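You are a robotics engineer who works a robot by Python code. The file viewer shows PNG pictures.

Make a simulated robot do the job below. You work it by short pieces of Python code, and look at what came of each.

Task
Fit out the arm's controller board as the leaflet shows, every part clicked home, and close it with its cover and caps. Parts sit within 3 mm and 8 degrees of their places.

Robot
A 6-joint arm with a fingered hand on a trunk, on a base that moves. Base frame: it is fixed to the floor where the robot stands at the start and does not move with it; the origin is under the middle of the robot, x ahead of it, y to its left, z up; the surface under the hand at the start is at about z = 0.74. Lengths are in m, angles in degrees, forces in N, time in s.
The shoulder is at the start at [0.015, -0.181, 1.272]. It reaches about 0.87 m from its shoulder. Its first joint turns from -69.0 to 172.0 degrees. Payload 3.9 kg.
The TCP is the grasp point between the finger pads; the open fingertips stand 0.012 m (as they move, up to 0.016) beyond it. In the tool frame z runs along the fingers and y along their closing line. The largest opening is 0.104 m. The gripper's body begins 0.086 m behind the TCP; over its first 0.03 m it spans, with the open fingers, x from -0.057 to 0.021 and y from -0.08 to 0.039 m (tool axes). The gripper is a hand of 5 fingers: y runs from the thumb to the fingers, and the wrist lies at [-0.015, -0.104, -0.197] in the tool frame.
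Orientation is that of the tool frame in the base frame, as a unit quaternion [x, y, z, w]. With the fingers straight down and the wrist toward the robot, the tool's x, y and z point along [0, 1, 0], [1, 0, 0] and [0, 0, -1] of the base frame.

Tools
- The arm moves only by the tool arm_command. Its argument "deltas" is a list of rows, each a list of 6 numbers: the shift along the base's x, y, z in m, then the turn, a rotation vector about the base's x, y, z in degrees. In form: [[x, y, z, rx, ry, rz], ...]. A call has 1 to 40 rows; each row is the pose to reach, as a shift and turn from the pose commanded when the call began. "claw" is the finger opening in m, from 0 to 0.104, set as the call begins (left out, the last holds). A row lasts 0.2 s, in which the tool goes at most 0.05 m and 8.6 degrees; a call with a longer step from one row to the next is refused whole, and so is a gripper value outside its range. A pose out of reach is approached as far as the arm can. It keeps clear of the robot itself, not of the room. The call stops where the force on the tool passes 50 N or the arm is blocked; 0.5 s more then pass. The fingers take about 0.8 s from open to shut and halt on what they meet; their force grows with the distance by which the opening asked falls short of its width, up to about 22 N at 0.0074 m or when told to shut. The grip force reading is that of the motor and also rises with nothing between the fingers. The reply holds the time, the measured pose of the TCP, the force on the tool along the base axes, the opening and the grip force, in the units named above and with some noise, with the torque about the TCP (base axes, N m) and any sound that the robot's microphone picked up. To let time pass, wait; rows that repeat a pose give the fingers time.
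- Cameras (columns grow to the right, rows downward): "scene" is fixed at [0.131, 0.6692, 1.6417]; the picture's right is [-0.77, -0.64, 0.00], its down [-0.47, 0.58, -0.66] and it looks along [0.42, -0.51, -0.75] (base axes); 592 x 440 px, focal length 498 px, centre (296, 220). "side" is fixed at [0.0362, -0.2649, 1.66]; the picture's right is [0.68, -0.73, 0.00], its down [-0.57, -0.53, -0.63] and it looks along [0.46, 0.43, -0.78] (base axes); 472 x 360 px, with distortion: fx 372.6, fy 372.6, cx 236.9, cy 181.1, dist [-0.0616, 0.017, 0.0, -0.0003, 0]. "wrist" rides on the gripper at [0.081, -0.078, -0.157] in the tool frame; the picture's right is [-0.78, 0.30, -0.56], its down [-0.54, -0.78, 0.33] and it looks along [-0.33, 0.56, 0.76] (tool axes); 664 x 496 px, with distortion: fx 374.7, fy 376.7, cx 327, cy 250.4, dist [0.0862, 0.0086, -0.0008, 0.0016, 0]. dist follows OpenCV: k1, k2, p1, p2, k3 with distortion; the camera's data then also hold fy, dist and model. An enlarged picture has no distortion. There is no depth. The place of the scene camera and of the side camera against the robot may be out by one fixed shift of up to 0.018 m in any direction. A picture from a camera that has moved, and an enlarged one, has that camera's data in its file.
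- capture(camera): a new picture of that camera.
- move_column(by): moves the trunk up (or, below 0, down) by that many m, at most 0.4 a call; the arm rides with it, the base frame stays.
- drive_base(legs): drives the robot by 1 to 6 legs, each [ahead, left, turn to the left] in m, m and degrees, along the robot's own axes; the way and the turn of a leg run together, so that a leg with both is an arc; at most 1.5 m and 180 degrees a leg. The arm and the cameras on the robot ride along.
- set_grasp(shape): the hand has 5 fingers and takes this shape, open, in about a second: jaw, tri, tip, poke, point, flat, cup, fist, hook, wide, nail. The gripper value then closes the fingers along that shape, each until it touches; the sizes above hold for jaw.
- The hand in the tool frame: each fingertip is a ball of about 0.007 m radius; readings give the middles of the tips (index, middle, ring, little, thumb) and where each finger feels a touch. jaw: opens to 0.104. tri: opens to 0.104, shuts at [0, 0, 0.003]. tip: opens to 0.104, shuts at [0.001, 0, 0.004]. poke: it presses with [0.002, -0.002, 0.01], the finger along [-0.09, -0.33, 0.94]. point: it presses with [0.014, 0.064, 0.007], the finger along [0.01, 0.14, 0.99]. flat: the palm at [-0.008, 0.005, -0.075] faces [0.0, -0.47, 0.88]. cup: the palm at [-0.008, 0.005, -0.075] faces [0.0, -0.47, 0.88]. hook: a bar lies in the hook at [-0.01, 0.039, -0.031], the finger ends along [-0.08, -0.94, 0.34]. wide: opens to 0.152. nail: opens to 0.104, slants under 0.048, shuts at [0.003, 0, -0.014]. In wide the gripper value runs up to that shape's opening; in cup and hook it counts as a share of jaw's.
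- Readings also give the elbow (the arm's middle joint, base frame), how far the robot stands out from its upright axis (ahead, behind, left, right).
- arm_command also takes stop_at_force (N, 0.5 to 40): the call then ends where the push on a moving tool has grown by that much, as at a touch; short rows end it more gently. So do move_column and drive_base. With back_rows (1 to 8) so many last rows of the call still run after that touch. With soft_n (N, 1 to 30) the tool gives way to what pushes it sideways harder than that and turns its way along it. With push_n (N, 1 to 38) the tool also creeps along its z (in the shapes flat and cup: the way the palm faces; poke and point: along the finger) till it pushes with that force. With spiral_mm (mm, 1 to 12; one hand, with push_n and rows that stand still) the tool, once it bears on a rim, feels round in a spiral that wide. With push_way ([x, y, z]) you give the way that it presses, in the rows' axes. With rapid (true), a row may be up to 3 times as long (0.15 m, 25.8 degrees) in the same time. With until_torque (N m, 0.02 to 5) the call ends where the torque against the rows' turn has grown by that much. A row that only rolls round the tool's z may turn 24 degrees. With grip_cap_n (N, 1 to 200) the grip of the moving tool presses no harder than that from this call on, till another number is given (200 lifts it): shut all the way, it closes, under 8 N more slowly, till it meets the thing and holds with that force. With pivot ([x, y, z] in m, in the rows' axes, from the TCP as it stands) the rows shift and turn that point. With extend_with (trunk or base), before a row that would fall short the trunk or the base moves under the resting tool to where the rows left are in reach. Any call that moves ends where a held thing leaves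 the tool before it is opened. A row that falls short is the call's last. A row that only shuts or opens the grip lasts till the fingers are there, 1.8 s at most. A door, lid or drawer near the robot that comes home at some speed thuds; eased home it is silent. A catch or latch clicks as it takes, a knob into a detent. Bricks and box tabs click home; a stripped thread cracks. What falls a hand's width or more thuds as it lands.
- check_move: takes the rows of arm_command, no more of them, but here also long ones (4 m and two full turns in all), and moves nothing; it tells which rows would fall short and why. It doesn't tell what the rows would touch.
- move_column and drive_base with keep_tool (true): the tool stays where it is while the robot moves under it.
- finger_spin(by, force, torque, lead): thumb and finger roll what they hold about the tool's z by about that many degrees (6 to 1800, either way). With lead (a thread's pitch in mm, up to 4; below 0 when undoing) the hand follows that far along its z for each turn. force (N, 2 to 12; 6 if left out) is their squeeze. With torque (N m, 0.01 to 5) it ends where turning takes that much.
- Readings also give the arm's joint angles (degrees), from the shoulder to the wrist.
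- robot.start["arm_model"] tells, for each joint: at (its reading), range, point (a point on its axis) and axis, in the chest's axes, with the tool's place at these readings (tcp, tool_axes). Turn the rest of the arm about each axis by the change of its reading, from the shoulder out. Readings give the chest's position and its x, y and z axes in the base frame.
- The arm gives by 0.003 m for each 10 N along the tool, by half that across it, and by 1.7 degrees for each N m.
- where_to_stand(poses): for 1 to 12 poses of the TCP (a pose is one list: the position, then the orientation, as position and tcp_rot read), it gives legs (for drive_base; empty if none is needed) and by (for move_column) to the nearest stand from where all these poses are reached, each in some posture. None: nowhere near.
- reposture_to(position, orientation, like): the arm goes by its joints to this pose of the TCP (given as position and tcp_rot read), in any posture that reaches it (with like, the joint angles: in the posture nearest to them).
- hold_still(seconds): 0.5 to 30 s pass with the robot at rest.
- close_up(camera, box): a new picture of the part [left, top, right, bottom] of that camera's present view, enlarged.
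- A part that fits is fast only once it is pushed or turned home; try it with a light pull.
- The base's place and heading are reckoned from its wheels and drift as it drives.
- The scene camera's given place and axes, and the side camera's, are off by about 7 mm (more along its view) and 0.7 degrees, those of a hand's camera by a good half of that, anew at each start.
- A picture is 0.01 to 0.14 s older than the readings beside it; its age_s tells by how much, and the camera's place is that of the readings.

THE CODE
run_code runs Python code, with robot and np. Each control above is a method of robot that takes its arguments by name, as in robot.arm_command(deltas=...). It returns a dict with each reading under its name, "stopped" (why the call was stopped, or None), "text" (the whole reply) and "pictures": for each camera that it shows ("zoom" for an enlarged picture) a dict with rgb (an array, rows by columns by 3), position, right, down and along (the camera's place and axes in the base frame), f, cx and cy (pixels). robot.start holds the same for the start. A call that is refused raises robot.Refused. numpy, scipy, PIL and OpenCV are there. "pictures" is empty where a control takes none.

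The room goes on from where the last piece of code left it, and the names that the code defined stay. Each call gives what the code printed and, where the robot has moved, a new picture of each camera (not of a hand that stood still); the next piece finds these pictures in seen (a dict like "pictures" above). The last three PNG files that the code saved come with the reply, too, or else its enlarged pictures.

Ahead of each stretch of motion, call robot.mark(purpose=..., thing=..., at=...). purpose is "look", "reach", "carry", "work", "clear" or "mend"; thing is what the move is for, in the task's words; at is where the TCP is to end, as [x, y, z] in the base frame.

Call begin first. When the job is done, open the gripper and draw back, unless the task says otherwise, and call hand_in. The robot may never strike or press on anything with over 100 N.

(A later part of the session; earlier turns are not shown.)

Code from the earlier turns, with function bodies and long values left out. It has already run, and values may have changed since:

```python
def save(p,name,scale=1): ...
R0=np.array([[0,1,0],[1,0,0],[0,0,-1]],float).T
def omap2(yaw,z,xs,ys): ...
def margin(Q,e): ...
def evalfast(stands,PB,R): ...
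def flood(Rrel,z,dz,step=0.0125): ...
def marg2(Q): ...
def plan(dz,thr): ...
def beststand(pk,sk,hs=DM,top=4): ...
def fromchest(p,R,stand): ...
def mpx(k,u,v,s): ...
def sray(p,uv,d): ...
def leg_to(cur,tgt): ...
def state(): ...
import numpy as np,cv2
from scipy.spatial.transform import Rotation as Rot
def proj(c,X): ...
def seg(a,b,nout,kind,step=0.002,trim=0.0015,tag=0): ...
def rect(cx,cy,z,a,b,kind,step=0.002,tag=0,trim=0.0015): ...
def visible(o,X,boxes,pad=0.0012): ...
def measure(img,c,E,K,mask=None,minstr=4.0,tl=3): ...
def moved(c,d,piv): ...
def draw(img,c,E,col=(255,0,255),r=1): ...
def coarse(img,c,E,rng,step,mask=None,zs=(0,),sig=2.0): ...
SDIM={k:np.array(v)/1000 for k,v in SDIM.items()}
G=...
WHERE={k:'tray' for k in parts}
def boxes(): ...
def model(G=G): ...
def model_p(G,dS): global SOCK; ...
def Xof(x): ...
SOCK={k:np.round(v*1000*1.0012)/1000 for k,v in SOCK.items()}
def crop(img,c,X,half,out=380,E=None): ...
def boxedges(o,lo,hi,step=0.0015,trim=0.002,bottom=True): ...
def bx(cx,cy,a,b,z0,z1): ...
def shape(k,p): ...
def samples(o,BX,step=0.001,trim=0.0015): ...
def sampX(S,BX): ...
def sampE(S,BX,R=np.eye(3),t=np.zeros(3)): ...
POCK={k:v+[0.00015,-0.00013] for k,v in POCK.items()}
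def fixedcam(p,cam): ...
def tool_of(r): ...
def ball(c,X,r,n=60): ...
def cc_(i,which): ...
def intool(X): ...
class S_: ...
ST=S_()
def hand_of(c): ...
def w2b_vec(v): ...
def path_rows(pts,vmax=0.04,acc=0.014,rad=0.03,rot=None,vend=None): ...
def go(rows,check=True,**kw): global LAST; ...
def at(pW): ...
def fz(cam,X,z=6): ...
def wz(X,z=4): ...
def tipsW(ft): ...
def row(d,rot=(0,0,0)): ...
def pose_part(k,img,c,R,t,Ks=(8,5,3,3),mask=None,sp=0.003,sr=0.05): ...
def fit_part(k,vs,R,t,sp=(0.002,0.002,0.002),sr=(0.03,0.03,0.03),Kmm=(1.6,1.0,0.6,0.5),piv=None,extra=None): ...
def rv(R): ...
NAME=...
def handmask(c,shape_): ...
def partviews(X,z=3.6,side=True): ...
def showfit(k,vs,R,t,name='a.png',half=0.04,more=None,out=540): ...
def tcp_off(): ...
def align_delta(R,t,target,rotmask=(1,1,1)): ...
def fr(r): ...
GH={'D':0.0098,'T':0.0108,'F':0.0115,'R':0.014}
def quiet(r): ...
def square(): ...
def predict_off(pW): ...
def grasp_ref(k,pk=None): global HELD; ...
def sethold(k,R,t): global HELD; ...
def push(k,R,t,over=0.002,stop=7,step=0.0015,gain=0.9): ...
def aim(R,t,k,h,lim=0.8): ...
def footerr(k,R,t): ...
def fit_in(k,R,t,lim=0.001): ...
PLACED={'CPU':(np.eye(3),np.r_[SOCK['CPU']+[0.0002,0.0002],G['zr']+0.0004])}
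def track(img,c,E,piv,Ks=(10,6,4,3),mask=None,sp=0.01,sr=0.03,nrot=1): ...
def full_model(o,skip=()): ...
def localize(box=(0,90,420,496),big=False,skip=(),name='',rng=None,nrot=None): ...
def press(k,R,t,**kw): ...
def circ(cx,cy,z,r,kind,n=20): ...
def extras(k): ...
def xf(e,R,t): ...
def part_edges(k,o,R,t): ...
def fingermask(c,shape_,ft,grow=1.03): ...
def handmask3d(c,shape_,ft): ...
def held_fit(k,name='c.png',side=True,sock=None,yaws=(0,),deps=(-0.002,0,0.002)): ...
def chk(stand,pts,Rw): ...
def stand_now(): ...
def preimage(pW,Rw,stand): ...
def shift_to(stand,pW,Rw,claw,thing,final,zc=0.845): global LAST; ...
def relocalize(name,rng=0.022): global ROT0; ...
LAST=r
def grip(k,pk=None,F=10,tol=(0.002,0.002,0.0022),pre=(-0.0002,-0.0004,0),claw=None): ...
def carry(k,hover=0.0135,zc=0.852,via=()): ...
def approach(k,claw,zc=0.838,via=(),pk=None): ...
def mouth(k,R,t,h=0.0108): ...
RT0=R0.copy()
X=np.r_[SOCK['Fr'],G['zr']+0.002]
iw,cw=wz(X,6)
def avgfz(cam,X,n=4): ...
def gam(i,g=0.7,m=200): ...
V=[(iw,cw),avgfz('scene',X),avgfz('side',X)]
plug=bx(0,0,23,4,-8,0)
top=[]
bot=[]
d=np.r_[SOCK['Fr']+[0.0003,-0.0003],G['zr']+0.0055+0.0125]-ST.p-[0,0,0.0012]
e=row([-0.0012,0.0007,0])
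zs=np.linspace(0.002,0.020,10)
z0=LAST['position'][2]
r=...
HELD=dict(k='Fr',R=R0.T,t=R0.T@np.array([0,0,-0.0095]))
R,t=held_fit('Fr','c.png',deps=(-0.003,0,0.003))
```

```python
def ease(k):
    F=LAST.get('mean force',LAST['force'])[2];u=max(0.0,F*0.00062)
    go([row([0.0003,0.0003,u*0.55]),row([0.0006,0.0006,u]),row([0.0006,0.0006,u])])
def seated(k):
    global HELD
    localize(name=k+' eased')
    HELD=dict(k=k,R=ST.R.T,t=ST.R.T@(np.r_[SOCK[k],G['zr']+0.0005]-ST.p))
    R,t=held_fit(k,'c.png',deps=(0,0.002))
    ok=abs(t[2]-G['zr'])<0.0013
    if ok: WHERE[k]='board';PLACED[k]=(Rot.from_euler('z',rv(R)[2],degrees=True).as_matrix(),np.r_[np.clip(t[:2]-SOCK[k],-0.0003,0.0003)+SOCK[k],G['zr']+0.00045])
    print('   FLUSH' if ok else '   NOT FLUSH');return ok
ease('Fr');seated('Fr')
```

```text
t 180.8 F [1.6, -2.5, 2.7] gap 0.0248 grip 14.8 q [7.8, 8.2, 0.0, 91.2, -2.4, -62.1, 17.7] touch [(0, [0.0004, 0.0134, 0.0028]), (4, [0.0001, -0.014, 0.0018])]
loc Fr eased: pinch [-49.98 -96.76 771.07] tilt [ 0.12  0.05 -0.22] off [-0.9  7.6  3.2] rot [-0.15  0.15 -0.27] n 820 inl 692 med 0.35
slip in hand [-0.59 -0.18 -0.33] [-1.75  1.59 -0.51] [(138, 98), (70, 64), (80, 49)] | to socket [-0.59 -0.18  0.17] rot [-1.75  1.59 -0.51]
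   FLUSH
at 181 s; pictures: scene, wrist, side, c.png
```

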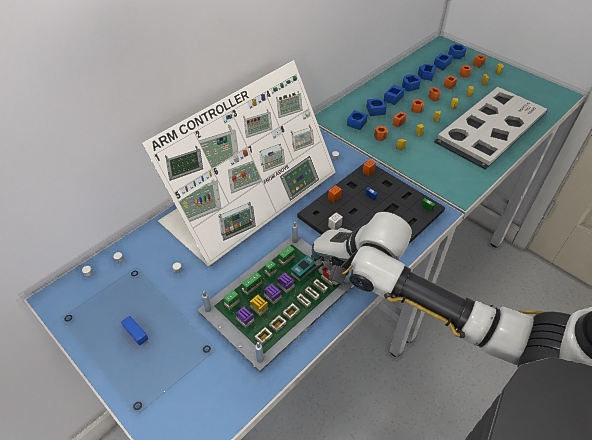

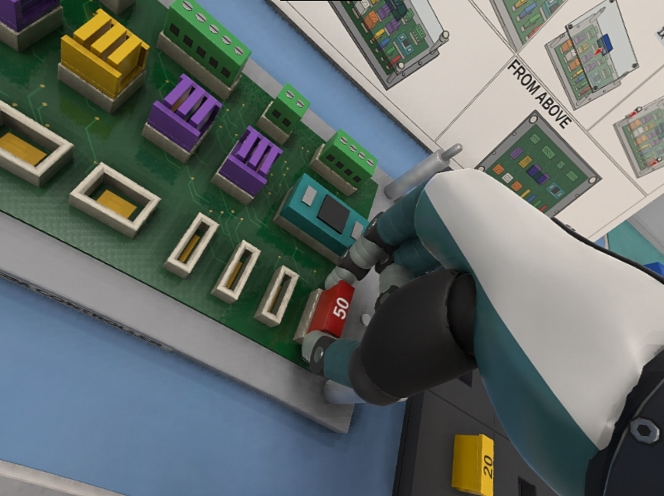

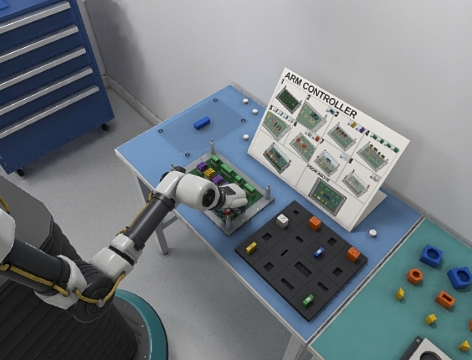

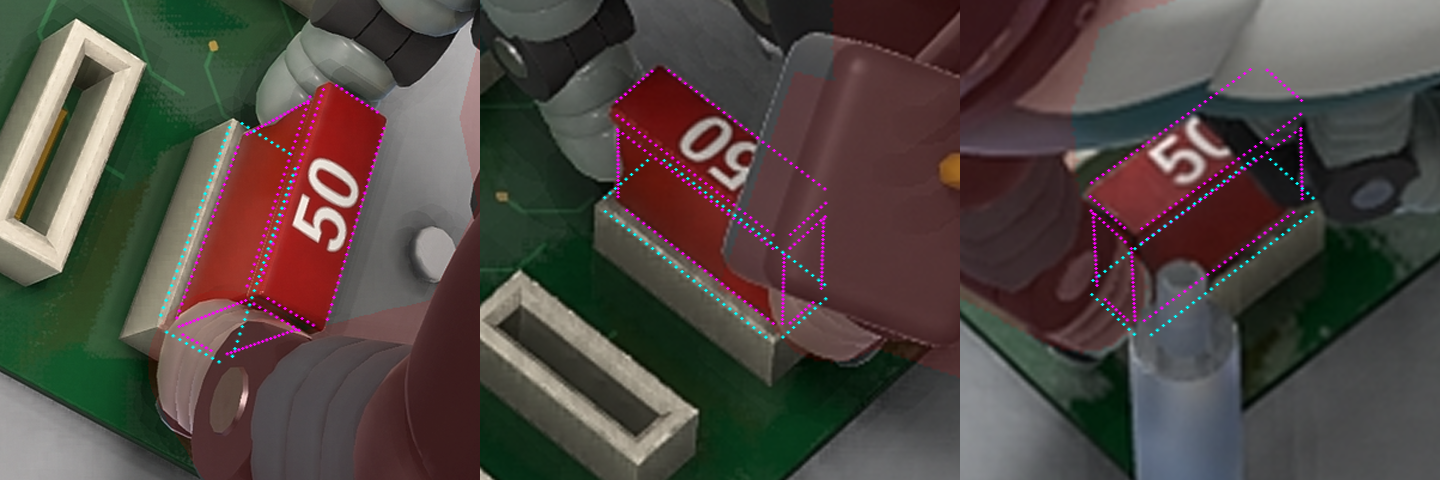

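```python
def held_fit(k,name='c.png',side=True,sock=None,yaws=(0,),deps=(-0.002,0,0.002)):
    R0_,t0=ST.R@HELD['R'],ST.p+ST.R@HELD['t'];vs=partviews(t0+[0,0,0.008],side=side);best=None
    u=ST.c[0]-t0;u/=np.linalg.norm(u)
    for y in yaws:
      for dp in deps:
        Rr=Rot.from_euler('z',y,degrees=True).as_matrix()
        R,t,info=fit_part(k,vs,Rr@R0_,t0+dp*u,sp=(0.0015,0.0015,0.0015),sr=(0.008,0.005,0.06) if k[0]=='F' else (0.04,0.03,0.06),Kmm=(2.0,1.3,0.9,0.6,0.5))
        sc=sum(b for a,b in info)
        if best is None or sc>best[0]:best=(sc,R,t,info)
    _,R,t,info=best;s=SOCK[sock or k]
    print('slip in hand',((t-t0)*1000).round(2),rv(R@R0_.T),info,'| to socket',((t-np.r_[s,G['zr']])*1000).round(2),'rot',rv(R))
    showfit(k,vs,R,t,name,half=0.04 if k=='CPU' else 0.03,more=rect(*s,G['zr'],*SDIM[k],1,0.001),out=480);return R,t
def press2(k,R,t,F=15,over=0.013,gain=0.85,bias=(0,0)):
    sethold(k,R,t);d,rot=aim(R,t,k,0.0);h=-d[2];dx,dy=d[:2]*gain+bias
    robot.mark(purpose='work',thing=NAME[k],at=at(ST.p-[0,0,h]))
    z1=max(h-0.0095,0.0006)
    zs=([z1*0.5] if z1>0.002 else [])+[z1,z1+0.0015,z1+0.003,h-0.0048,h-0.0035]
    z0=LAST['position'][2]
    r=go([row([dx,dy,-z],rot) for z in zs],stop_at_force=9)
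    sank=z0-r['position'][2];print('   entered',round(sank*1000,1),'of',round(h*1000,1))
    if h-sank>0.0078: print('   ON THE RIM?');return False
    zs=np.r_[0.0005,np.linspace(0.0025,0.0035+over,7)]
    r=go([row([-0.04*z,-0.04*z,-z]) for z in zs]+[row([-0.04*zs[-1],-0.04*zs[-1],-zs[-1]])],stop_at_force=24,grip_cap_n=F)
    print('   sank',round((z0-r['position'][2])*1000,1))
    if 'snap' not in str(r.get('heard','')): print('   NO SNAP');return False
    ease(k);return seated(k)
GH['F']=0.0125
approach('Fg',0.038);grip('Fg',F=9,tol=(0.002,0.0013,0.0022));R,t=carry('Fg')
if np.abs(footerr('Fg',R,t)).max()>0.0015: R,t=mouth('Fg',R,t)
ok=press2('Fg',R,t)
```

```text
t 185.6 F [-0.1, -0.9, 0.8] gap 0.0401 grip 0.0 q [-12.8, 58.6, 0.0, 80.4, 54.0, -34.3, 10.7]
loc Fg hover: pinch [ -79.06 -418.53  788.88] tilt [ 0.02 -0.21  0.45] off [0.3 8.2 2.1] rot [-0.08  0.11 -0.22] n 527 inl 478 med 0.21
   err [ 0.75 -0.43 -2.09]
t 186.8 F [-0.02, -0.09, 0.01] gap 0.0401 grip 0.1 q [-9.3, 54.3, 0.0, 76.6, 52.6, -35.3, 6.7]
loc Fg down: pinch [ -79.97 -418.18  767.87] tilt [-0.18  0.3  -0.05] off [0.5 7.  2. ] rot [-0.09  0.09 -0.17] n 400 inl 359 med 0.22
   err [-0.16 -0.07  0.31]
t 188.6 F [0.4, 0.12, -0.06] gap 0.0249 grip 9.1 q [-9.3, 54.3, 0.0, 76.6, 52.6, -35.3, 6.8] touch [(0, [0.0007, 0.0136, 0.0031]), (4, [-0.0008, -0.0158, 0.0019])]
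loc Fg held: pinch [ -79.69 -418.15  767.9 ] tilt [-0.18  0.29 -0.06] off [0.6 7.  2. ] rot [-0.09  0.11 -0.17] n 393 inl 330 med 0.29
in pocket: shift [-0.56  0.23  0.25] rot [-1.01 -0.57  0.96] [(114, 110), (134, 113)] in hand [ 0.32 -0.62 12.59]
t 192.3 F [0.35, 0.0, -0.47] gap 0.0241 grip 9.1 q [9.0, 4.5, 0.0, 93.5, -5.9, -66.0, 16.9] touch [(0, [0.0008, 0.0141, 0.0038]), (4, [-0.0001, -0.0142, 0.0018])]
loc Fg over: pinch [-52.37 -72.73 788.24] tilt [-0.19  0.41 -0.11] off [-1.2  7.6  2.8] rot [-0.04  0.21 -0.24] n 1029 inl 853 med 0.37
slip in hand [-0.12  0.05  0.12] [0.91 0.84 0.21] [(118, 96), (65, 56), (87, 71)] | to socket [-3.19 -0.4  13.07] rot [-0.1   0.37  1.13]
   foot [-3.24 -0.41]
t 193.3 F [0.2, -0.18, -0.48] gap 0.0241 grip 8.8 q [9.8, 4.1, 0.0, 92.0, -6.9, -65.6, 18.1] touch [(0, [0.0009, 0.0139, 0.004]), (4, [-0.0004, -0.0141, 0.0017])]
loc Fg mouth: pinch [-48.2  -71.6  785.74] tilt [-0.07  0.48 -1.27] off [0.1 6.7 3.2] rot [-0.07  0.23 -0.25] n 1021 inl 845 med 0.37
slip in hand [-0.06 -0.   -0.03] [-0.04  0.29  0.12] [(112, 91), (55, 40), (84, 79)] | to socket [ 0.9   0.77 10.55] rot [-0.03  0.74  0.08]
   foot [0.81 0.77]
t 194.5 F [-0.1, 0.3, 2.6] gap 0.0241 grip 8.7 q [9.8, 4.1, 0.0, 91.2, -7.0, -64.7, 18.2] touch [(0, [0.0008, 0.0135, 0.0037]), (4, [-0.0003, -0.0139, 0.0016])]
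   entered 3.4 of 10.6
t 196.5 F [-2.5, -0.8, 12.5] gap 0.022 grip 15.1 q [9.6, 4.1, 0.0, 89.0, -7.2, -62.0, 18.6] HEARD snap touch [(0, [0.0018, 0.0117, 0.0018]), (4, [0.0005, -0.0164, 0.0026])]
   sank 13.9
t 197.2 F [-1.1, 0.5, 2.1] gap 0.022 grip 15.3 q [9.6, 4.1, 0.0, 89.6, -7.0, -63.0, 18.5] touch [(0, [0.0016, 0.0119, 0.0029]), (4, [0.0016, -0.016, 0.003])]
loc Fg eased: pinch [-48.2  -72.59 771.85] tilt [-0.05  0.48 -1.28] off [0.1 6.7 1.7] rot [-0.08  0.22 -0.32] n 883 inl 735 med 0.37
slip in hand [ 0.47  0.96 -0.84] [ 2.34 -0.25  0.92] [(108, 86), (46, 36), (57, 40)] | to socket [ 0.47  0.96 -0.34] rot [ 2.34 -0.25  0.92]
   FLUSH
at 197 s; pictures: scene, wrist, side, a.png, b.png, c.png
```

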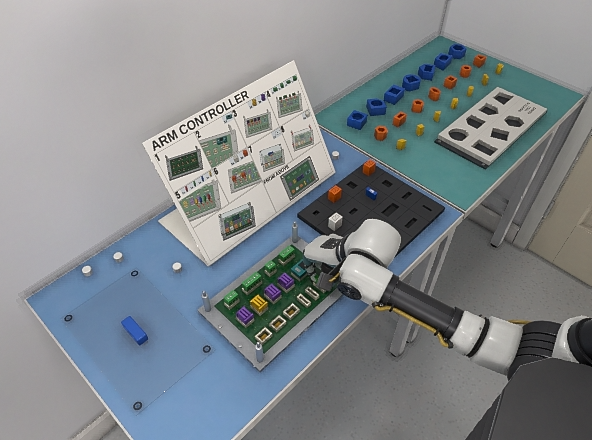

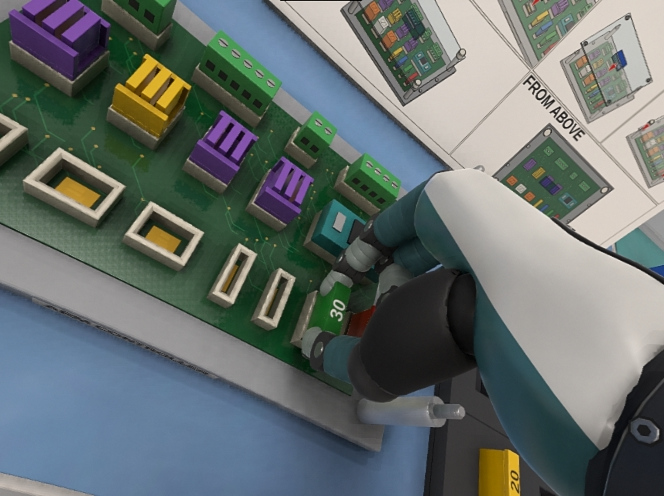

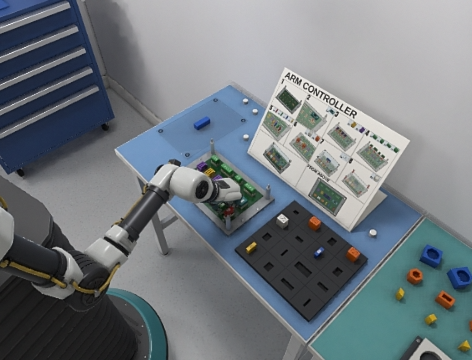

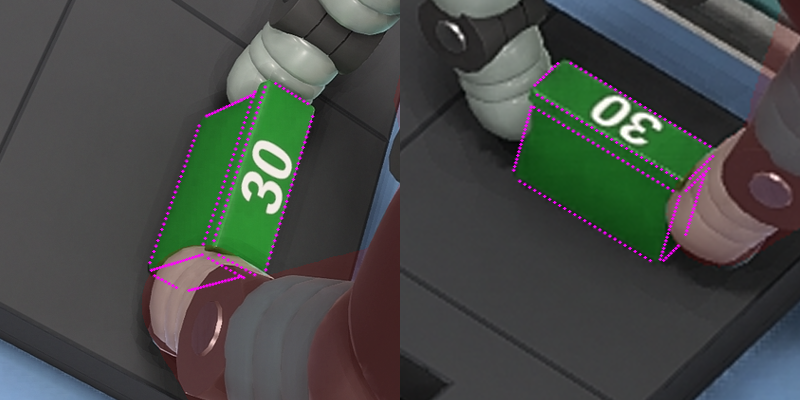

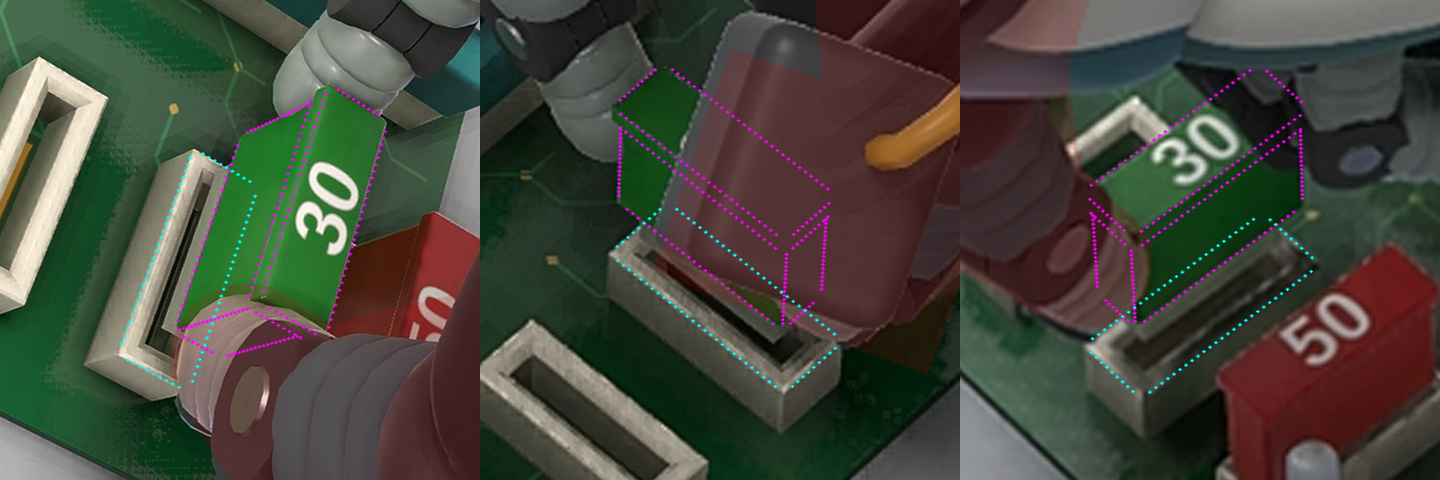

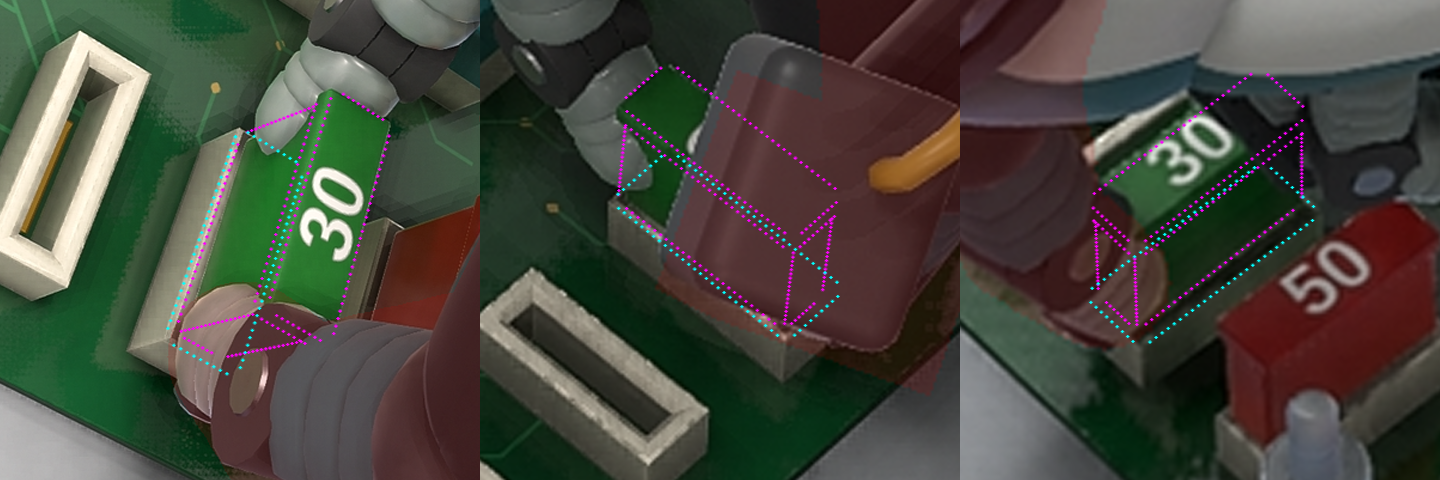

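```python
PLACED['Fg']=(np.eye(3),np.r_[SOCK['Fg'],G['zr']+0.00045]);PLACED['Fr']=(np.eye(3),np.r_[SOCK['Fr'],G['zr']+0.00045])
approach('Fb',0.038)
def inspect(ks,name='a.png',out=330):
    rows=[[],[]]
    for k in ks:
        t0=np.r_[SOCK[k],G['zr']+0.00045];vs=[]
        for cam in('scene','side'):
            i,c=avgfz(cam,t0+[0,0,0.008],2);vs.append((i,c,np.zeros(i.shape[:2],bool)))
        best=None
        for dz in(0,0.002,0.004):
            R,t,info=fit_part(k,vs,np.eye(3),t0+[0,0,dz],sp=(0.001,0.001,0.002),sr=(0.02,0.02,0.05),Kmm=(1.3,0.9,0.6,0.5))
            sc=sum(b for a,b in info)
            if best is None or sc>best[0]:best=(sc,R,t,info)
        _,R,t,info=best;print(k,((t-np.r_[SOCK[k],G['zr']])*1000).round(2),rv(R),info)
        for j,(i,c,_) in enumerate(vs): rows[j].append(crop(gam(i,0.8,220),c,t0+[0,0,0.006],0.034 if k=='CPU' else 0.027,out,part_edges(k,c[0],np.eye(3),t0)[::2])[0])
    save(np.vstack([np.hstack(r) for r in rows]),name)
inspect(['Fg','Fr'],out=480)
```

```text
t 201.7 F [-0.4, 0.1, 0.0] gap 0.039 grip 0.0 q [25.2, 37.6, 0.0, 55.5, 37.6, -48.6, -6.4]
loc Fb hover: pinch [  41.48 -352.13  789.99] tilt [-0.09 -0.16 -0.02] off [0.1 7.3 2.9] rot [-0.08  0.08 -0.33] n 590 inl 507 med 0.30
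   err [ 1.29 -0.02 -0.97]
Fg [-0.04  0.06  0.54] [-1.75  0.48  1.44] [(158, 143), (156, 134)]
Fr [-0.26 -0.11  0.33] [-1.21  0.65 -0.03] [(175, 163), (136, 118)]
at 202 s; pictures: scene, wrist, side, a.png
```

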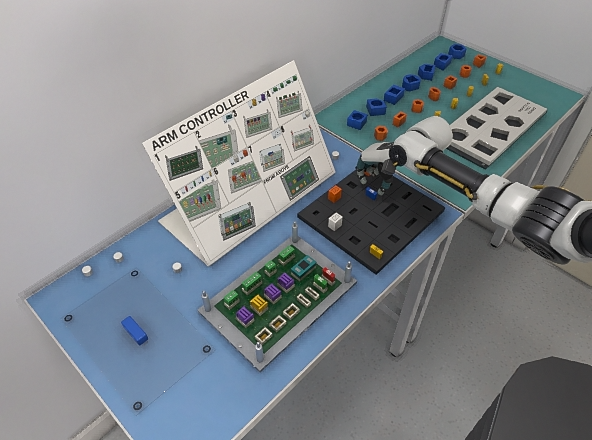

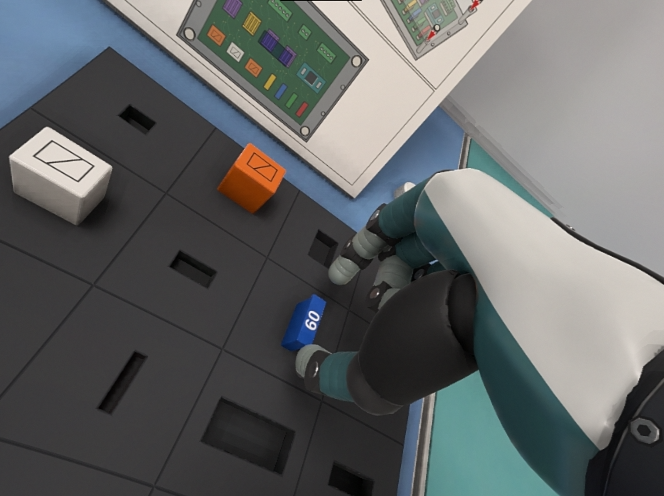

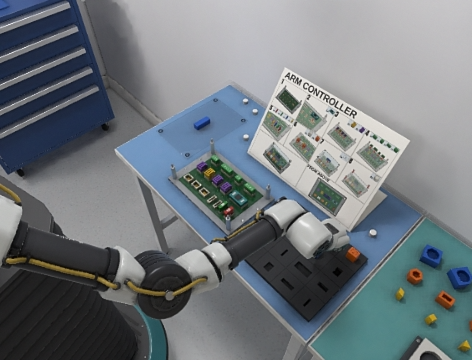

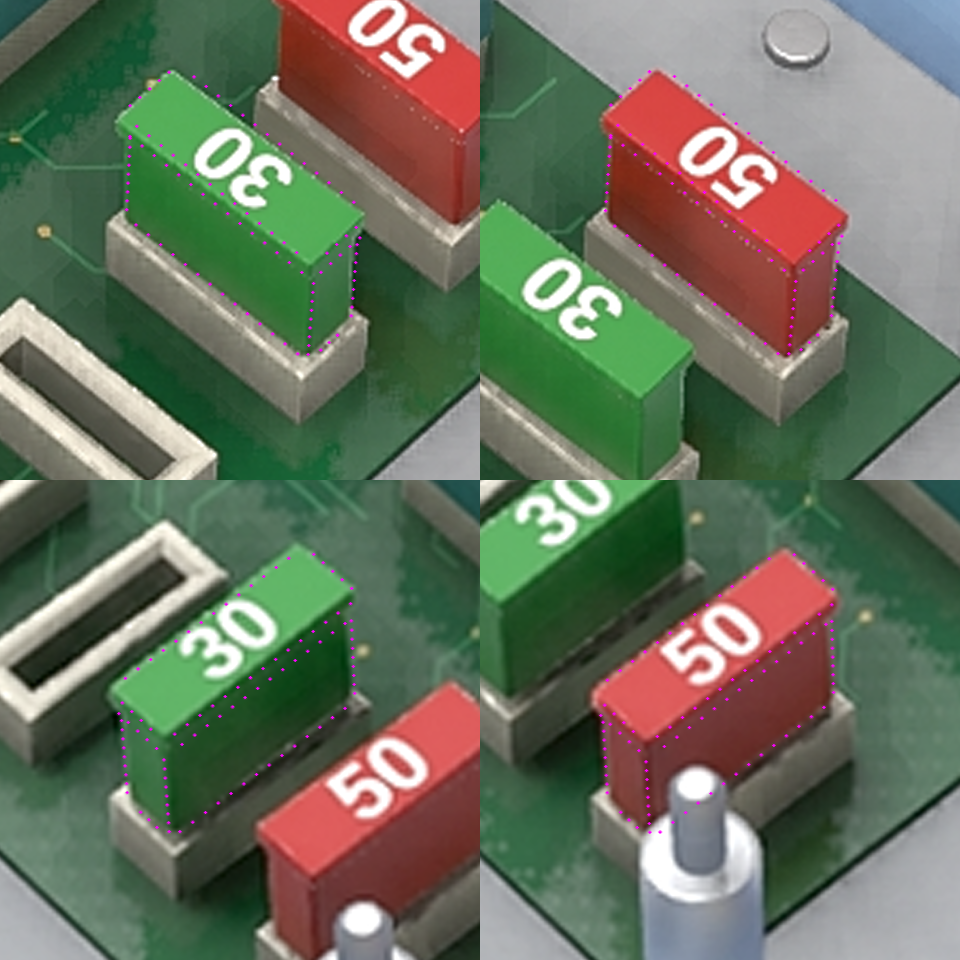

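```python
ST.dyaw-=0.22
PLACED['Fg']=(Rot.from_rotvec(np.radians([-1.75,0.48,1.44])).as_matrix(),np.r_[SOCK['Fg'],G['zr']+0.00054]);PLACED['Fr']=(Rot.from_rotvec(np.radians([-1.2,0.65,0])).as_matrix(),np.r_[SOCK['Fr']+[-0.00026,-0.0001],G['zr']+0.00033])
def mouth(k,R,t,h=0.0108,gain=0.8):
    sethold(k,R,t);d,rot=aim(R,t,k,h);d[:2]*=gain
    r=go([row([d[0],d[1],d[2]*0.5],rot)]+[row(d,rot)]*3,stop_at_force=5)
    localize(name=k+' mouth');R,t=held_fit(k,'b.png',yaws=(0,))
    print('   foot',(footerr(k,R,t)*1000).round(2));return R,t
grip('Fb',F=9,tol=(0.002,0.0013,0.0022));R,t=carry('Fb')
if np.abs(footerr('Fb',R,t)).max()>0.0015: R,t=mouth('Fb',R,t)
ok=press2('Fb',R,t,gain=0.8)
```

```text
t 203.2 F [-0.03, -0.23, 0.12] gap 0.039 grip 0.1 q [26.9, 36.1, 0.0, 49.8, 38.2, -45.1, -9.9]
loc Fb down: pinch [  39.66 -352.87  767.46] tilt [-0.13 -0.18 -0.07] off [0.  6.9 1.1] rot [-0.12  0.1  -0.13] n 519 inl 436 med 0.22
   err [-0.53 -0.77 -0.1 ]
t 204.8 F [0.39, -0.08, 0.08] gap 0.0243 grip 9.0 q [26.9, 36.1, 0.0, 49.8, 38.2, -45.0, -9.9] touch [(0, [-0.0001, 0.0145, 0.0045]), (4, [-0.001, -0.0145, 0.0018])]
loc Fb held: pinch [  39.74 -352.77  767.24] tilt [-0.14 -0.18 -0.07] off [0.1 6.8 1.2] rot [-0.12  0.11 -0.13] n 528 inl 408 med 0.23
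in pocket: shift [-0.78 -0.22 -0.  ] rot [-1.62 -0.01 -0.5 ] [(124, 111), (142, 122)] in hand [ 0.48 -0.37 12.18]
t 209.0 F [0.18, -0.01, -0.15] gap 0.0239 grip 9.3 q [10.6, 0.7, 0.0, 91.8, -9.3, -65.6, 16.7] touch [(0, [-0.0001, 0.0141, 0.0038]), (4, [0.0003, -0.0139, 0.0026])]
loc Fb over: pinch [-48.98 -47.69 788.37] tilt [ 0.22  0.17 -0.11] off [-0.7  7.3  1.9] rot [-0.02  0.11 -0.11] n 1092 inl 910 med 0.40
slip in hand [-0.2  -0.07  0.26] [ 0.47 -0.1   1.46] [(116, 101), (54, 44), (84, 78)] | to socket [ 0.42 -0.24 13.75] rot [-0.8   0.22  0.92]
   foot [ 0.39 -0.34]
t 210.5 F [0.2, 0.3, 3.4] gap 0.0239 grip 8.9 q [10.5, 0.1, 0.0, 90.1, -11.0, -63.7, 18.1] touch [(0, [0.0001, 0.0141, 0.0031]), (4, [0.0007, -0.0139, 0.0031])]
   entered 8.3 of 13.8
t 212.5 F [-3.2, 0.6, 12.2] gap 0.0225 grip 14.9 q [10.2, 0.3, 0.0, 88.0, -11.1, -61.1, 18.7] HEARD snap touch [(0, [-0.0003, 0.0136, 0.0026]), (4, [0.0003, -0.0142, 0.0011])]
   sank 19.4
t 213.2 F [-1.3, -0.1, 1.5] gap 0.0222 grip 14.8 q [10.2, 0.2, 0.0, 88.6, -11.1, -62.1, 18.5] touch [(0, [0.0005, 0.0146, 0.0031]), (4, [0.0, -0.0147, 0.0027])]
loc Fb eased: pinch [-49.66 -47.48 770.61] tilt [-0.05 -0.06 -1.08] off [0.2 7.  1.4] rot [ 0.05  0.19 -0.23] n 883 inl 767 med 0.37
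slip in hand [-0.38 -0.07 -0.11] [-0.19  0.68 -0.58] [(116, 89), (48, 34), (75, 59)] | to socket [-0.38 -0.07  0.39] rot [-0.19  0.68 -0.58]
   FLUSH
at 213 s; pictures: scene, wrist, side, a.png, b.png, c.png
```

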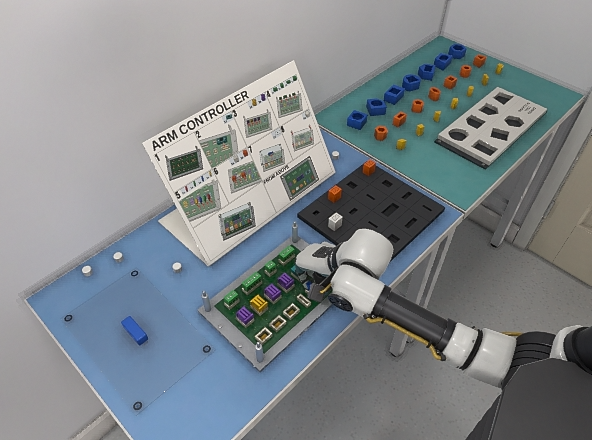

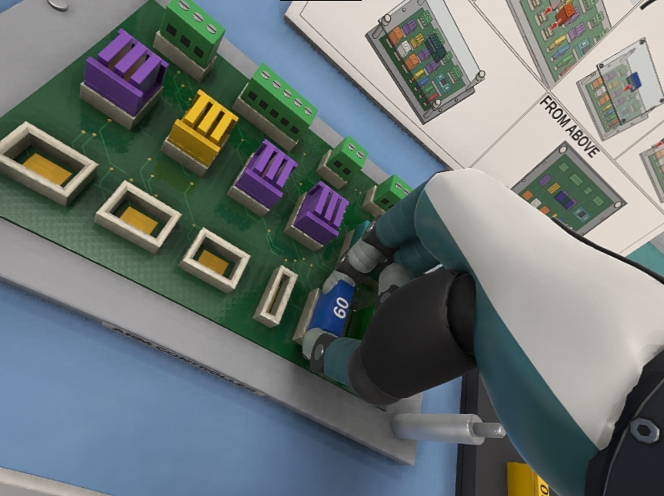

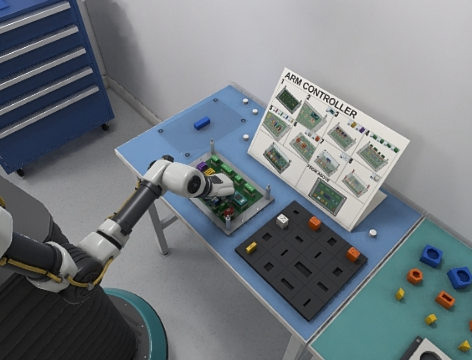

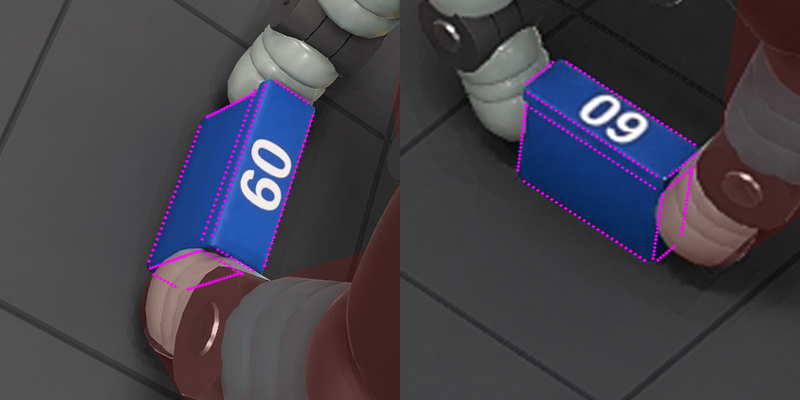

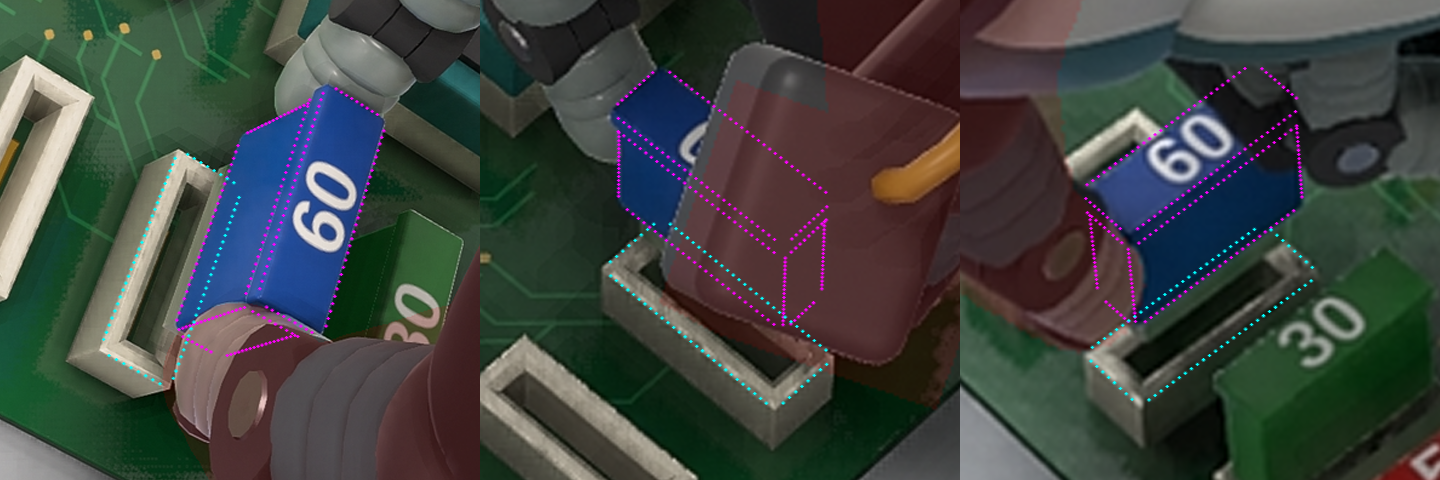

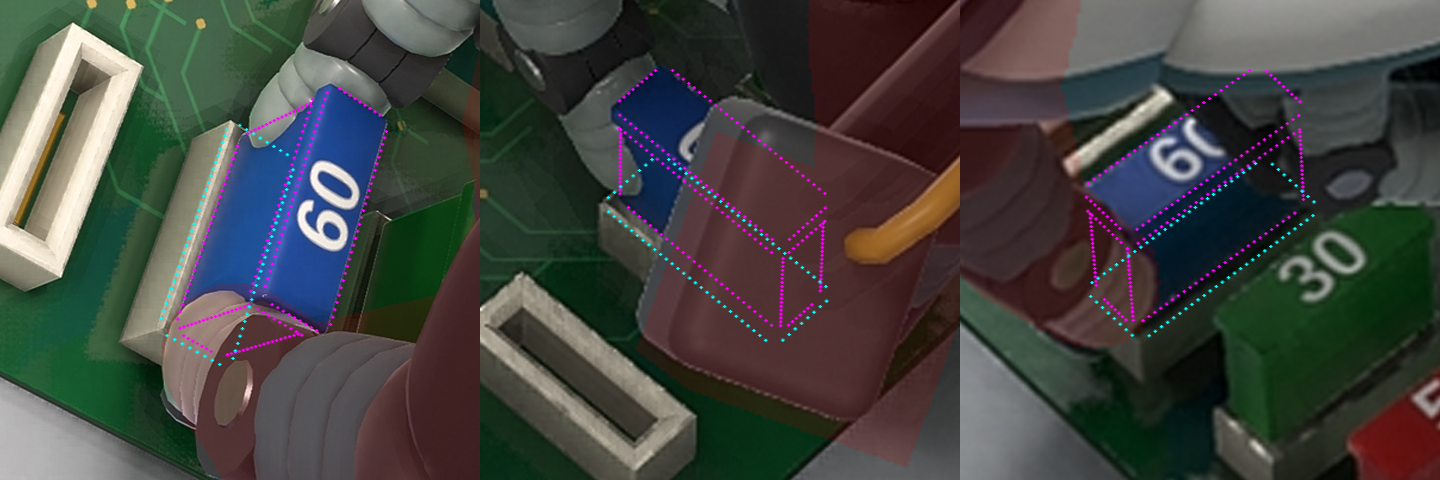

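```python
import inspect as _insp, types
g=globals()
names=[n for n,v in g.items() if isinstance(v,types.FunctionType)]
print(chk(stand_now(),[np.r_[POCK['Fy'],0.79],np.r_[POCK['Fy'],0.768],np.r_[SOCK['Fy'],0.776],np.r_[SOCK['Fy'],0.85]],RT0))
approach('Fy',0.038)
```

```text
[([-3, 32, 97, -58], 34), ([-3, 29, 94, -54], 32), ([13, -2, 86, -62], 5), ([15, -3, 97, -75], 6)]
t 216.7 F [0.8, -0.7, 0.0] gap 0.035 grip 0.2 q [-4.8, 31.6, 0.0, 100.2, 17.3, -58.4, 24.5]
loc Fy hover: pinch [ -80.05 -217.93  790.08] tilt [ 0.39  0.17 -0.  ] off [-0.2  6.6  1.9] rot [-0.1   0.1  -0.18] n 464 inl 378 med 0.34
   err [-0.24  2.17 -0.89]
at 217 s; pictures: scene, wrist, side, 1585_zoom.png, 1586_zoom.png, 1587_zoom.png
```

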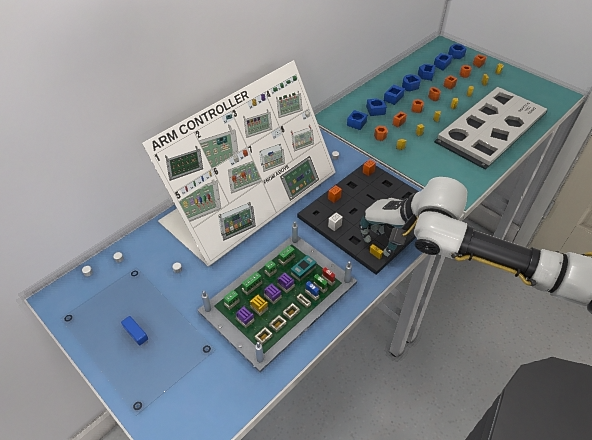

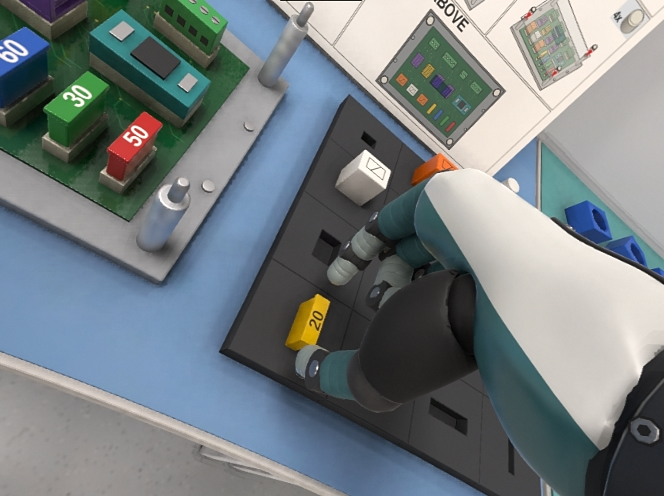

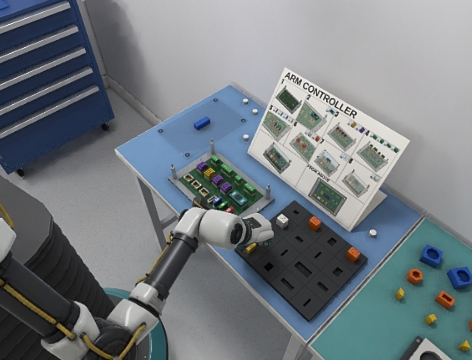

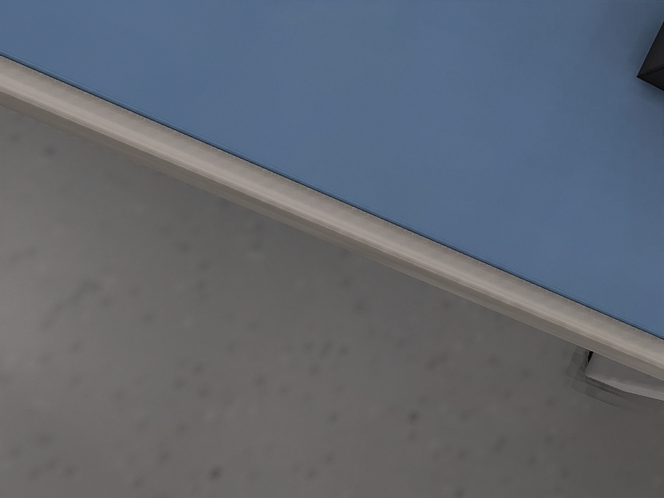

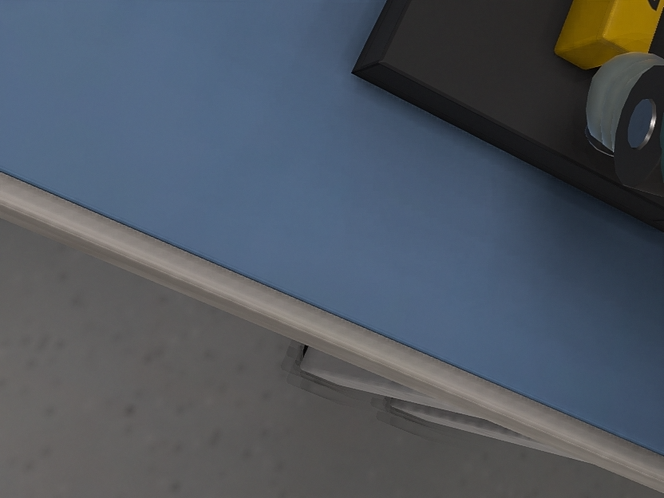

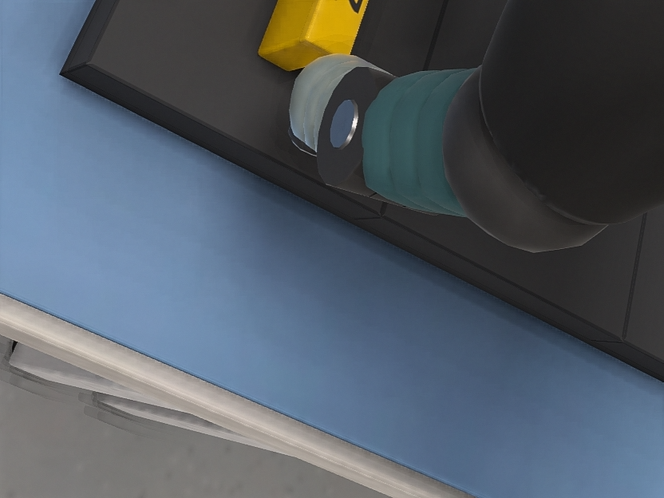

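```python
r=grip('Fy',F=9,tol=(0.002,0.0013,0.0022))
```

```text
t 218.2 F [-0.53, 0.06, -0.15] gap 0.035 grip 0.1 q [-4.4, 29.6, 0.0, 96.0, 15.8, -54.6, 22.7]
loc Fy down: pinch [ -79.47 -221.61  767.07] tilt [-0.12 -0.11  0.01] off [-0.5  6.4  2.7] rot [-0.07  0.13 -0.24] n 319 inl 241 med 0.50
   err [ 0.34 -1.51 -0.49]
t 218.7 F [-0.3, 0.2, -0.7] gap 0.035 grip 0.1 q [-4.4, 29.5, 0.0, 96.2, 15.6, -54.8, 22.8]
t 220.3 F [0.25, 0.04, 0.12] gap 0.0221 grip 9.1 q [-4.4, 29.4, 0.0, 96.2, 15.6, -54.8, 22.8] touch [(0, [-0.0001, 0.0124, 0.0039]), (4, [0.0008, -0.0147, 0.0026])]
loc Fy held: pinch [ -79.95 -220.17  767.56] tilt [-0.03 -0.19 -0.05] off [-0.7  6.8  1.8] rot [-0.1   0.15 -0.17] n 313 inl 224 med 0.48
in pocket: shift [-0.78  0.14  0.33] rot [-0.48 -0.19  0.45] [(127, 111), (135, 130)] in hand [ 0.22 -0.68 12.16]
at 220 s; pictures: scene, wrist, side, a.png
```

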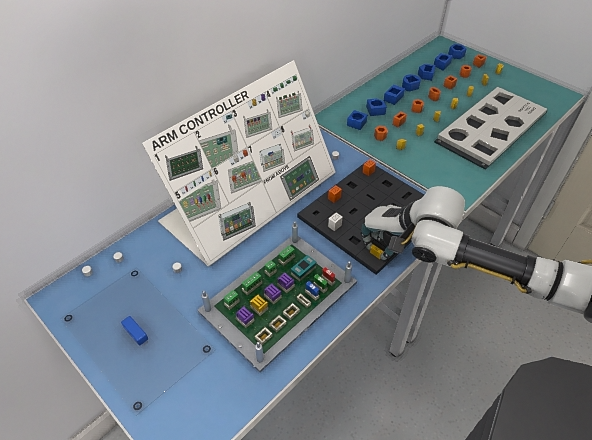

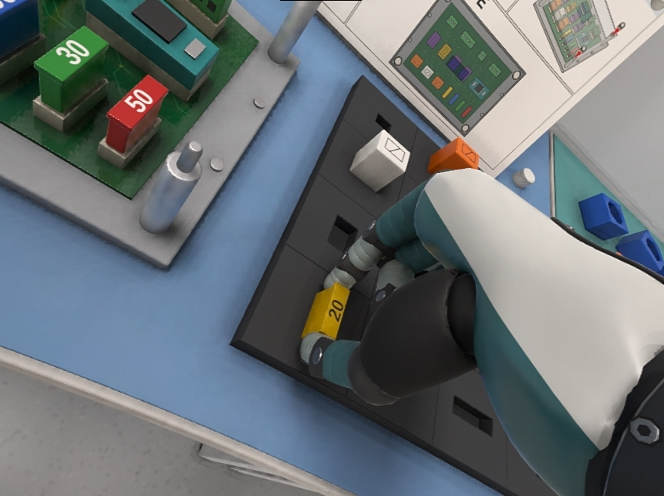

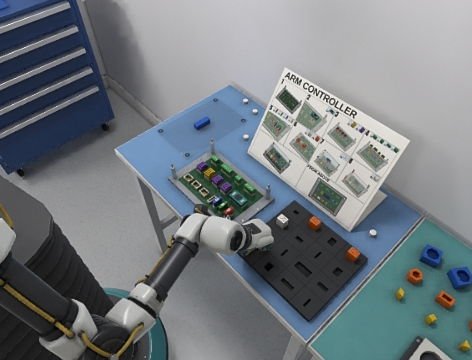

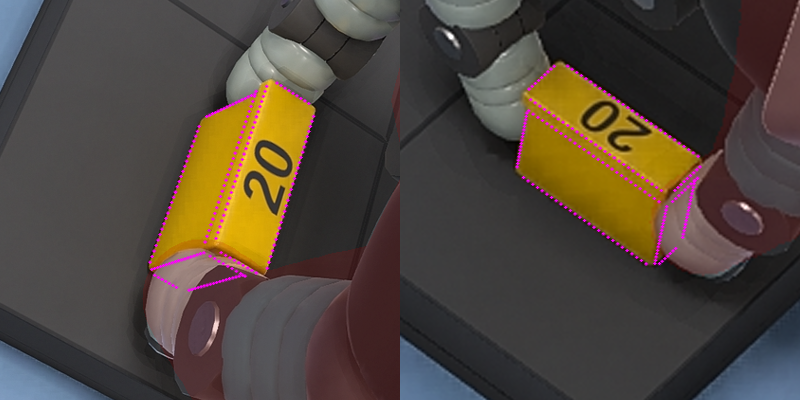

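```python
R,t=carry('Fy')
```

```text
t 223.2 F [0.03, -0.41, -0.15] gap 0.0221 grip 8.3 q [11.6, -3.2, 0.0, 90.5, -13.4, -65.1, 16.7] touch [(0, [-0.0003, 0.0139, 0.0037]), (4, [-0.0002, -0.0149, 0.003])]
loc Fy over: pinch [-49.38 -23.33 789.65] tilt [ 0.07 -0.04 -0.06] off [-0.3  7.2  1.2] rot [-0.07  0.11 -0.2 ] n 1089 inl 877 med 0.43
slip in hand [-0.34  0.11  0.39] [0.02 0.23 0.12] [(122, 106), (51, 42), (98, 87)] | to socket [-0.4  -0.98 15.18] rot [-0.35  0.18  0.56]
   foot [-0.42 -1.03]
at 223 s; pictures: scene, wrist, side, b.png
```

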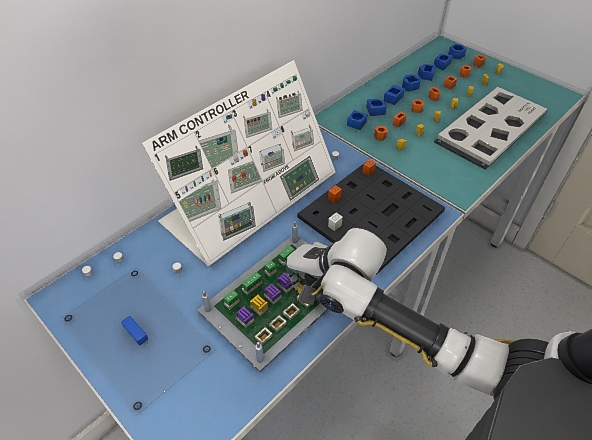

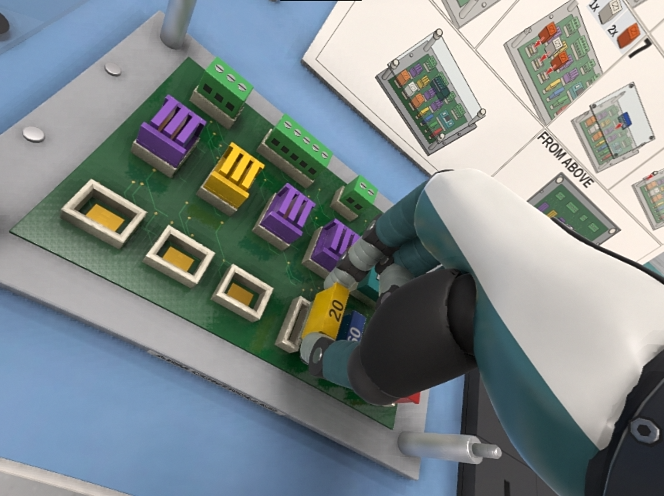

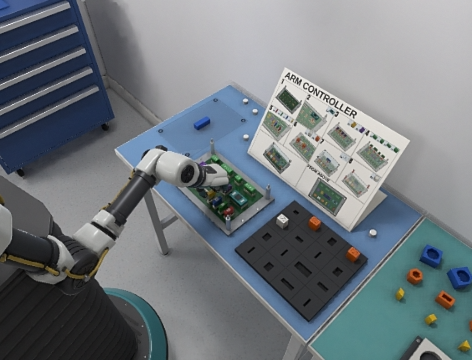

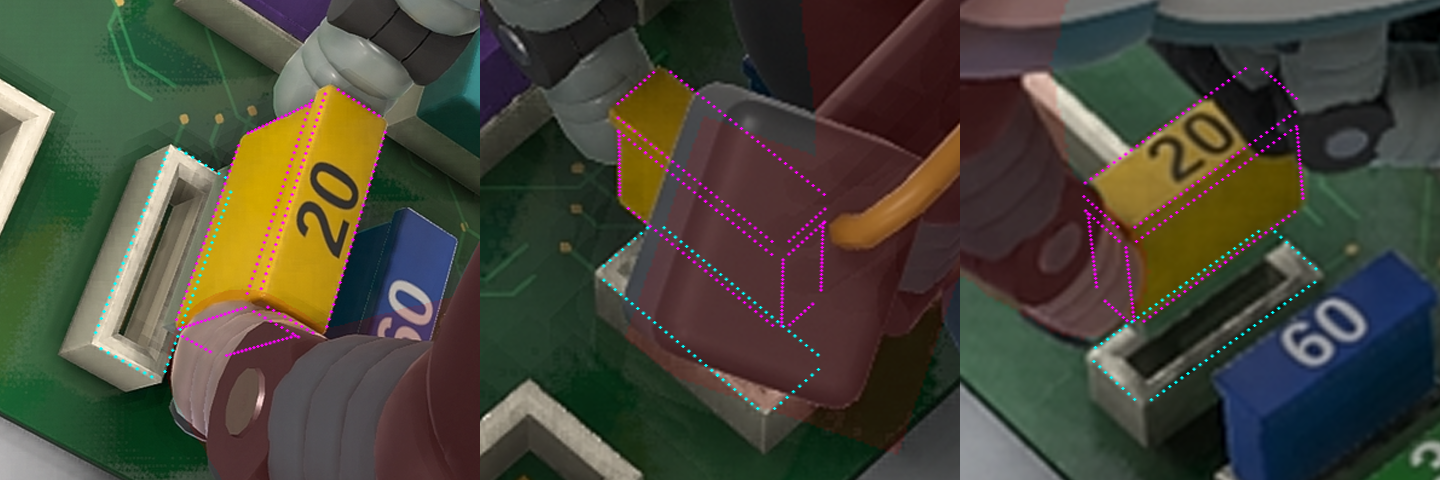

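```python
ok=press2('Fy',R,t,gain=0.8);print(ok)
```

```text
t 224.7 F [-0.3, -0.4, 4.4] gap 0.0221 grip 9.2 q [11.6, -3.2, 0.0, 88.5, -13.7, -63.1, 17.2] touch [(0, [0.0002, 0.0129, 0.0036]), (4, [0.0003, -0.0157, 0.0032])]
   entered 9.7 of 15.2
t 226.6 F [-1.4, -0.5, 13.1] gap 0.023 grip 14.8 q [11.4, -3.0, 0.0, 86.4, -13.9, -60.3, 17.9] HEARD snap touch [(0, [-0.0001, 0.0127, 0.0035]), (4, [0.0003, -0.0155, 0.0032])]
   sank 21.1
t 227.4 F [1.2, -1.2, 2.8] gap 0.0227 grip 15.4 q [11.4, -3.2, 0.0, 86.8, -14.0, -61.2, 17.7] touch [(0, [0.0003, 0.0133, 0.0045]), (4, [-0.0001, -0.0148, 0.0026])]
loc Fy eased: pinch [-48.39 -22.2  769.96] tilt [ 0.02 -0.3  -0.08] off [-1.8  7.   1.5] rot [-0.02  0.13 -0.25] n 897 inl 747 med 0.39
slip in hand [ 0.04 -0.02 -0.15] [-0.73  0.65 -0.71] [(129, 99), (68, 48), (91, 83)] | to socket [ 0.04 -0.02  0.35] rot [-0.73  0.65 -0.71]
   FLUSH
True
at 227 s; pictures: scene, wrist, side, c.png
```

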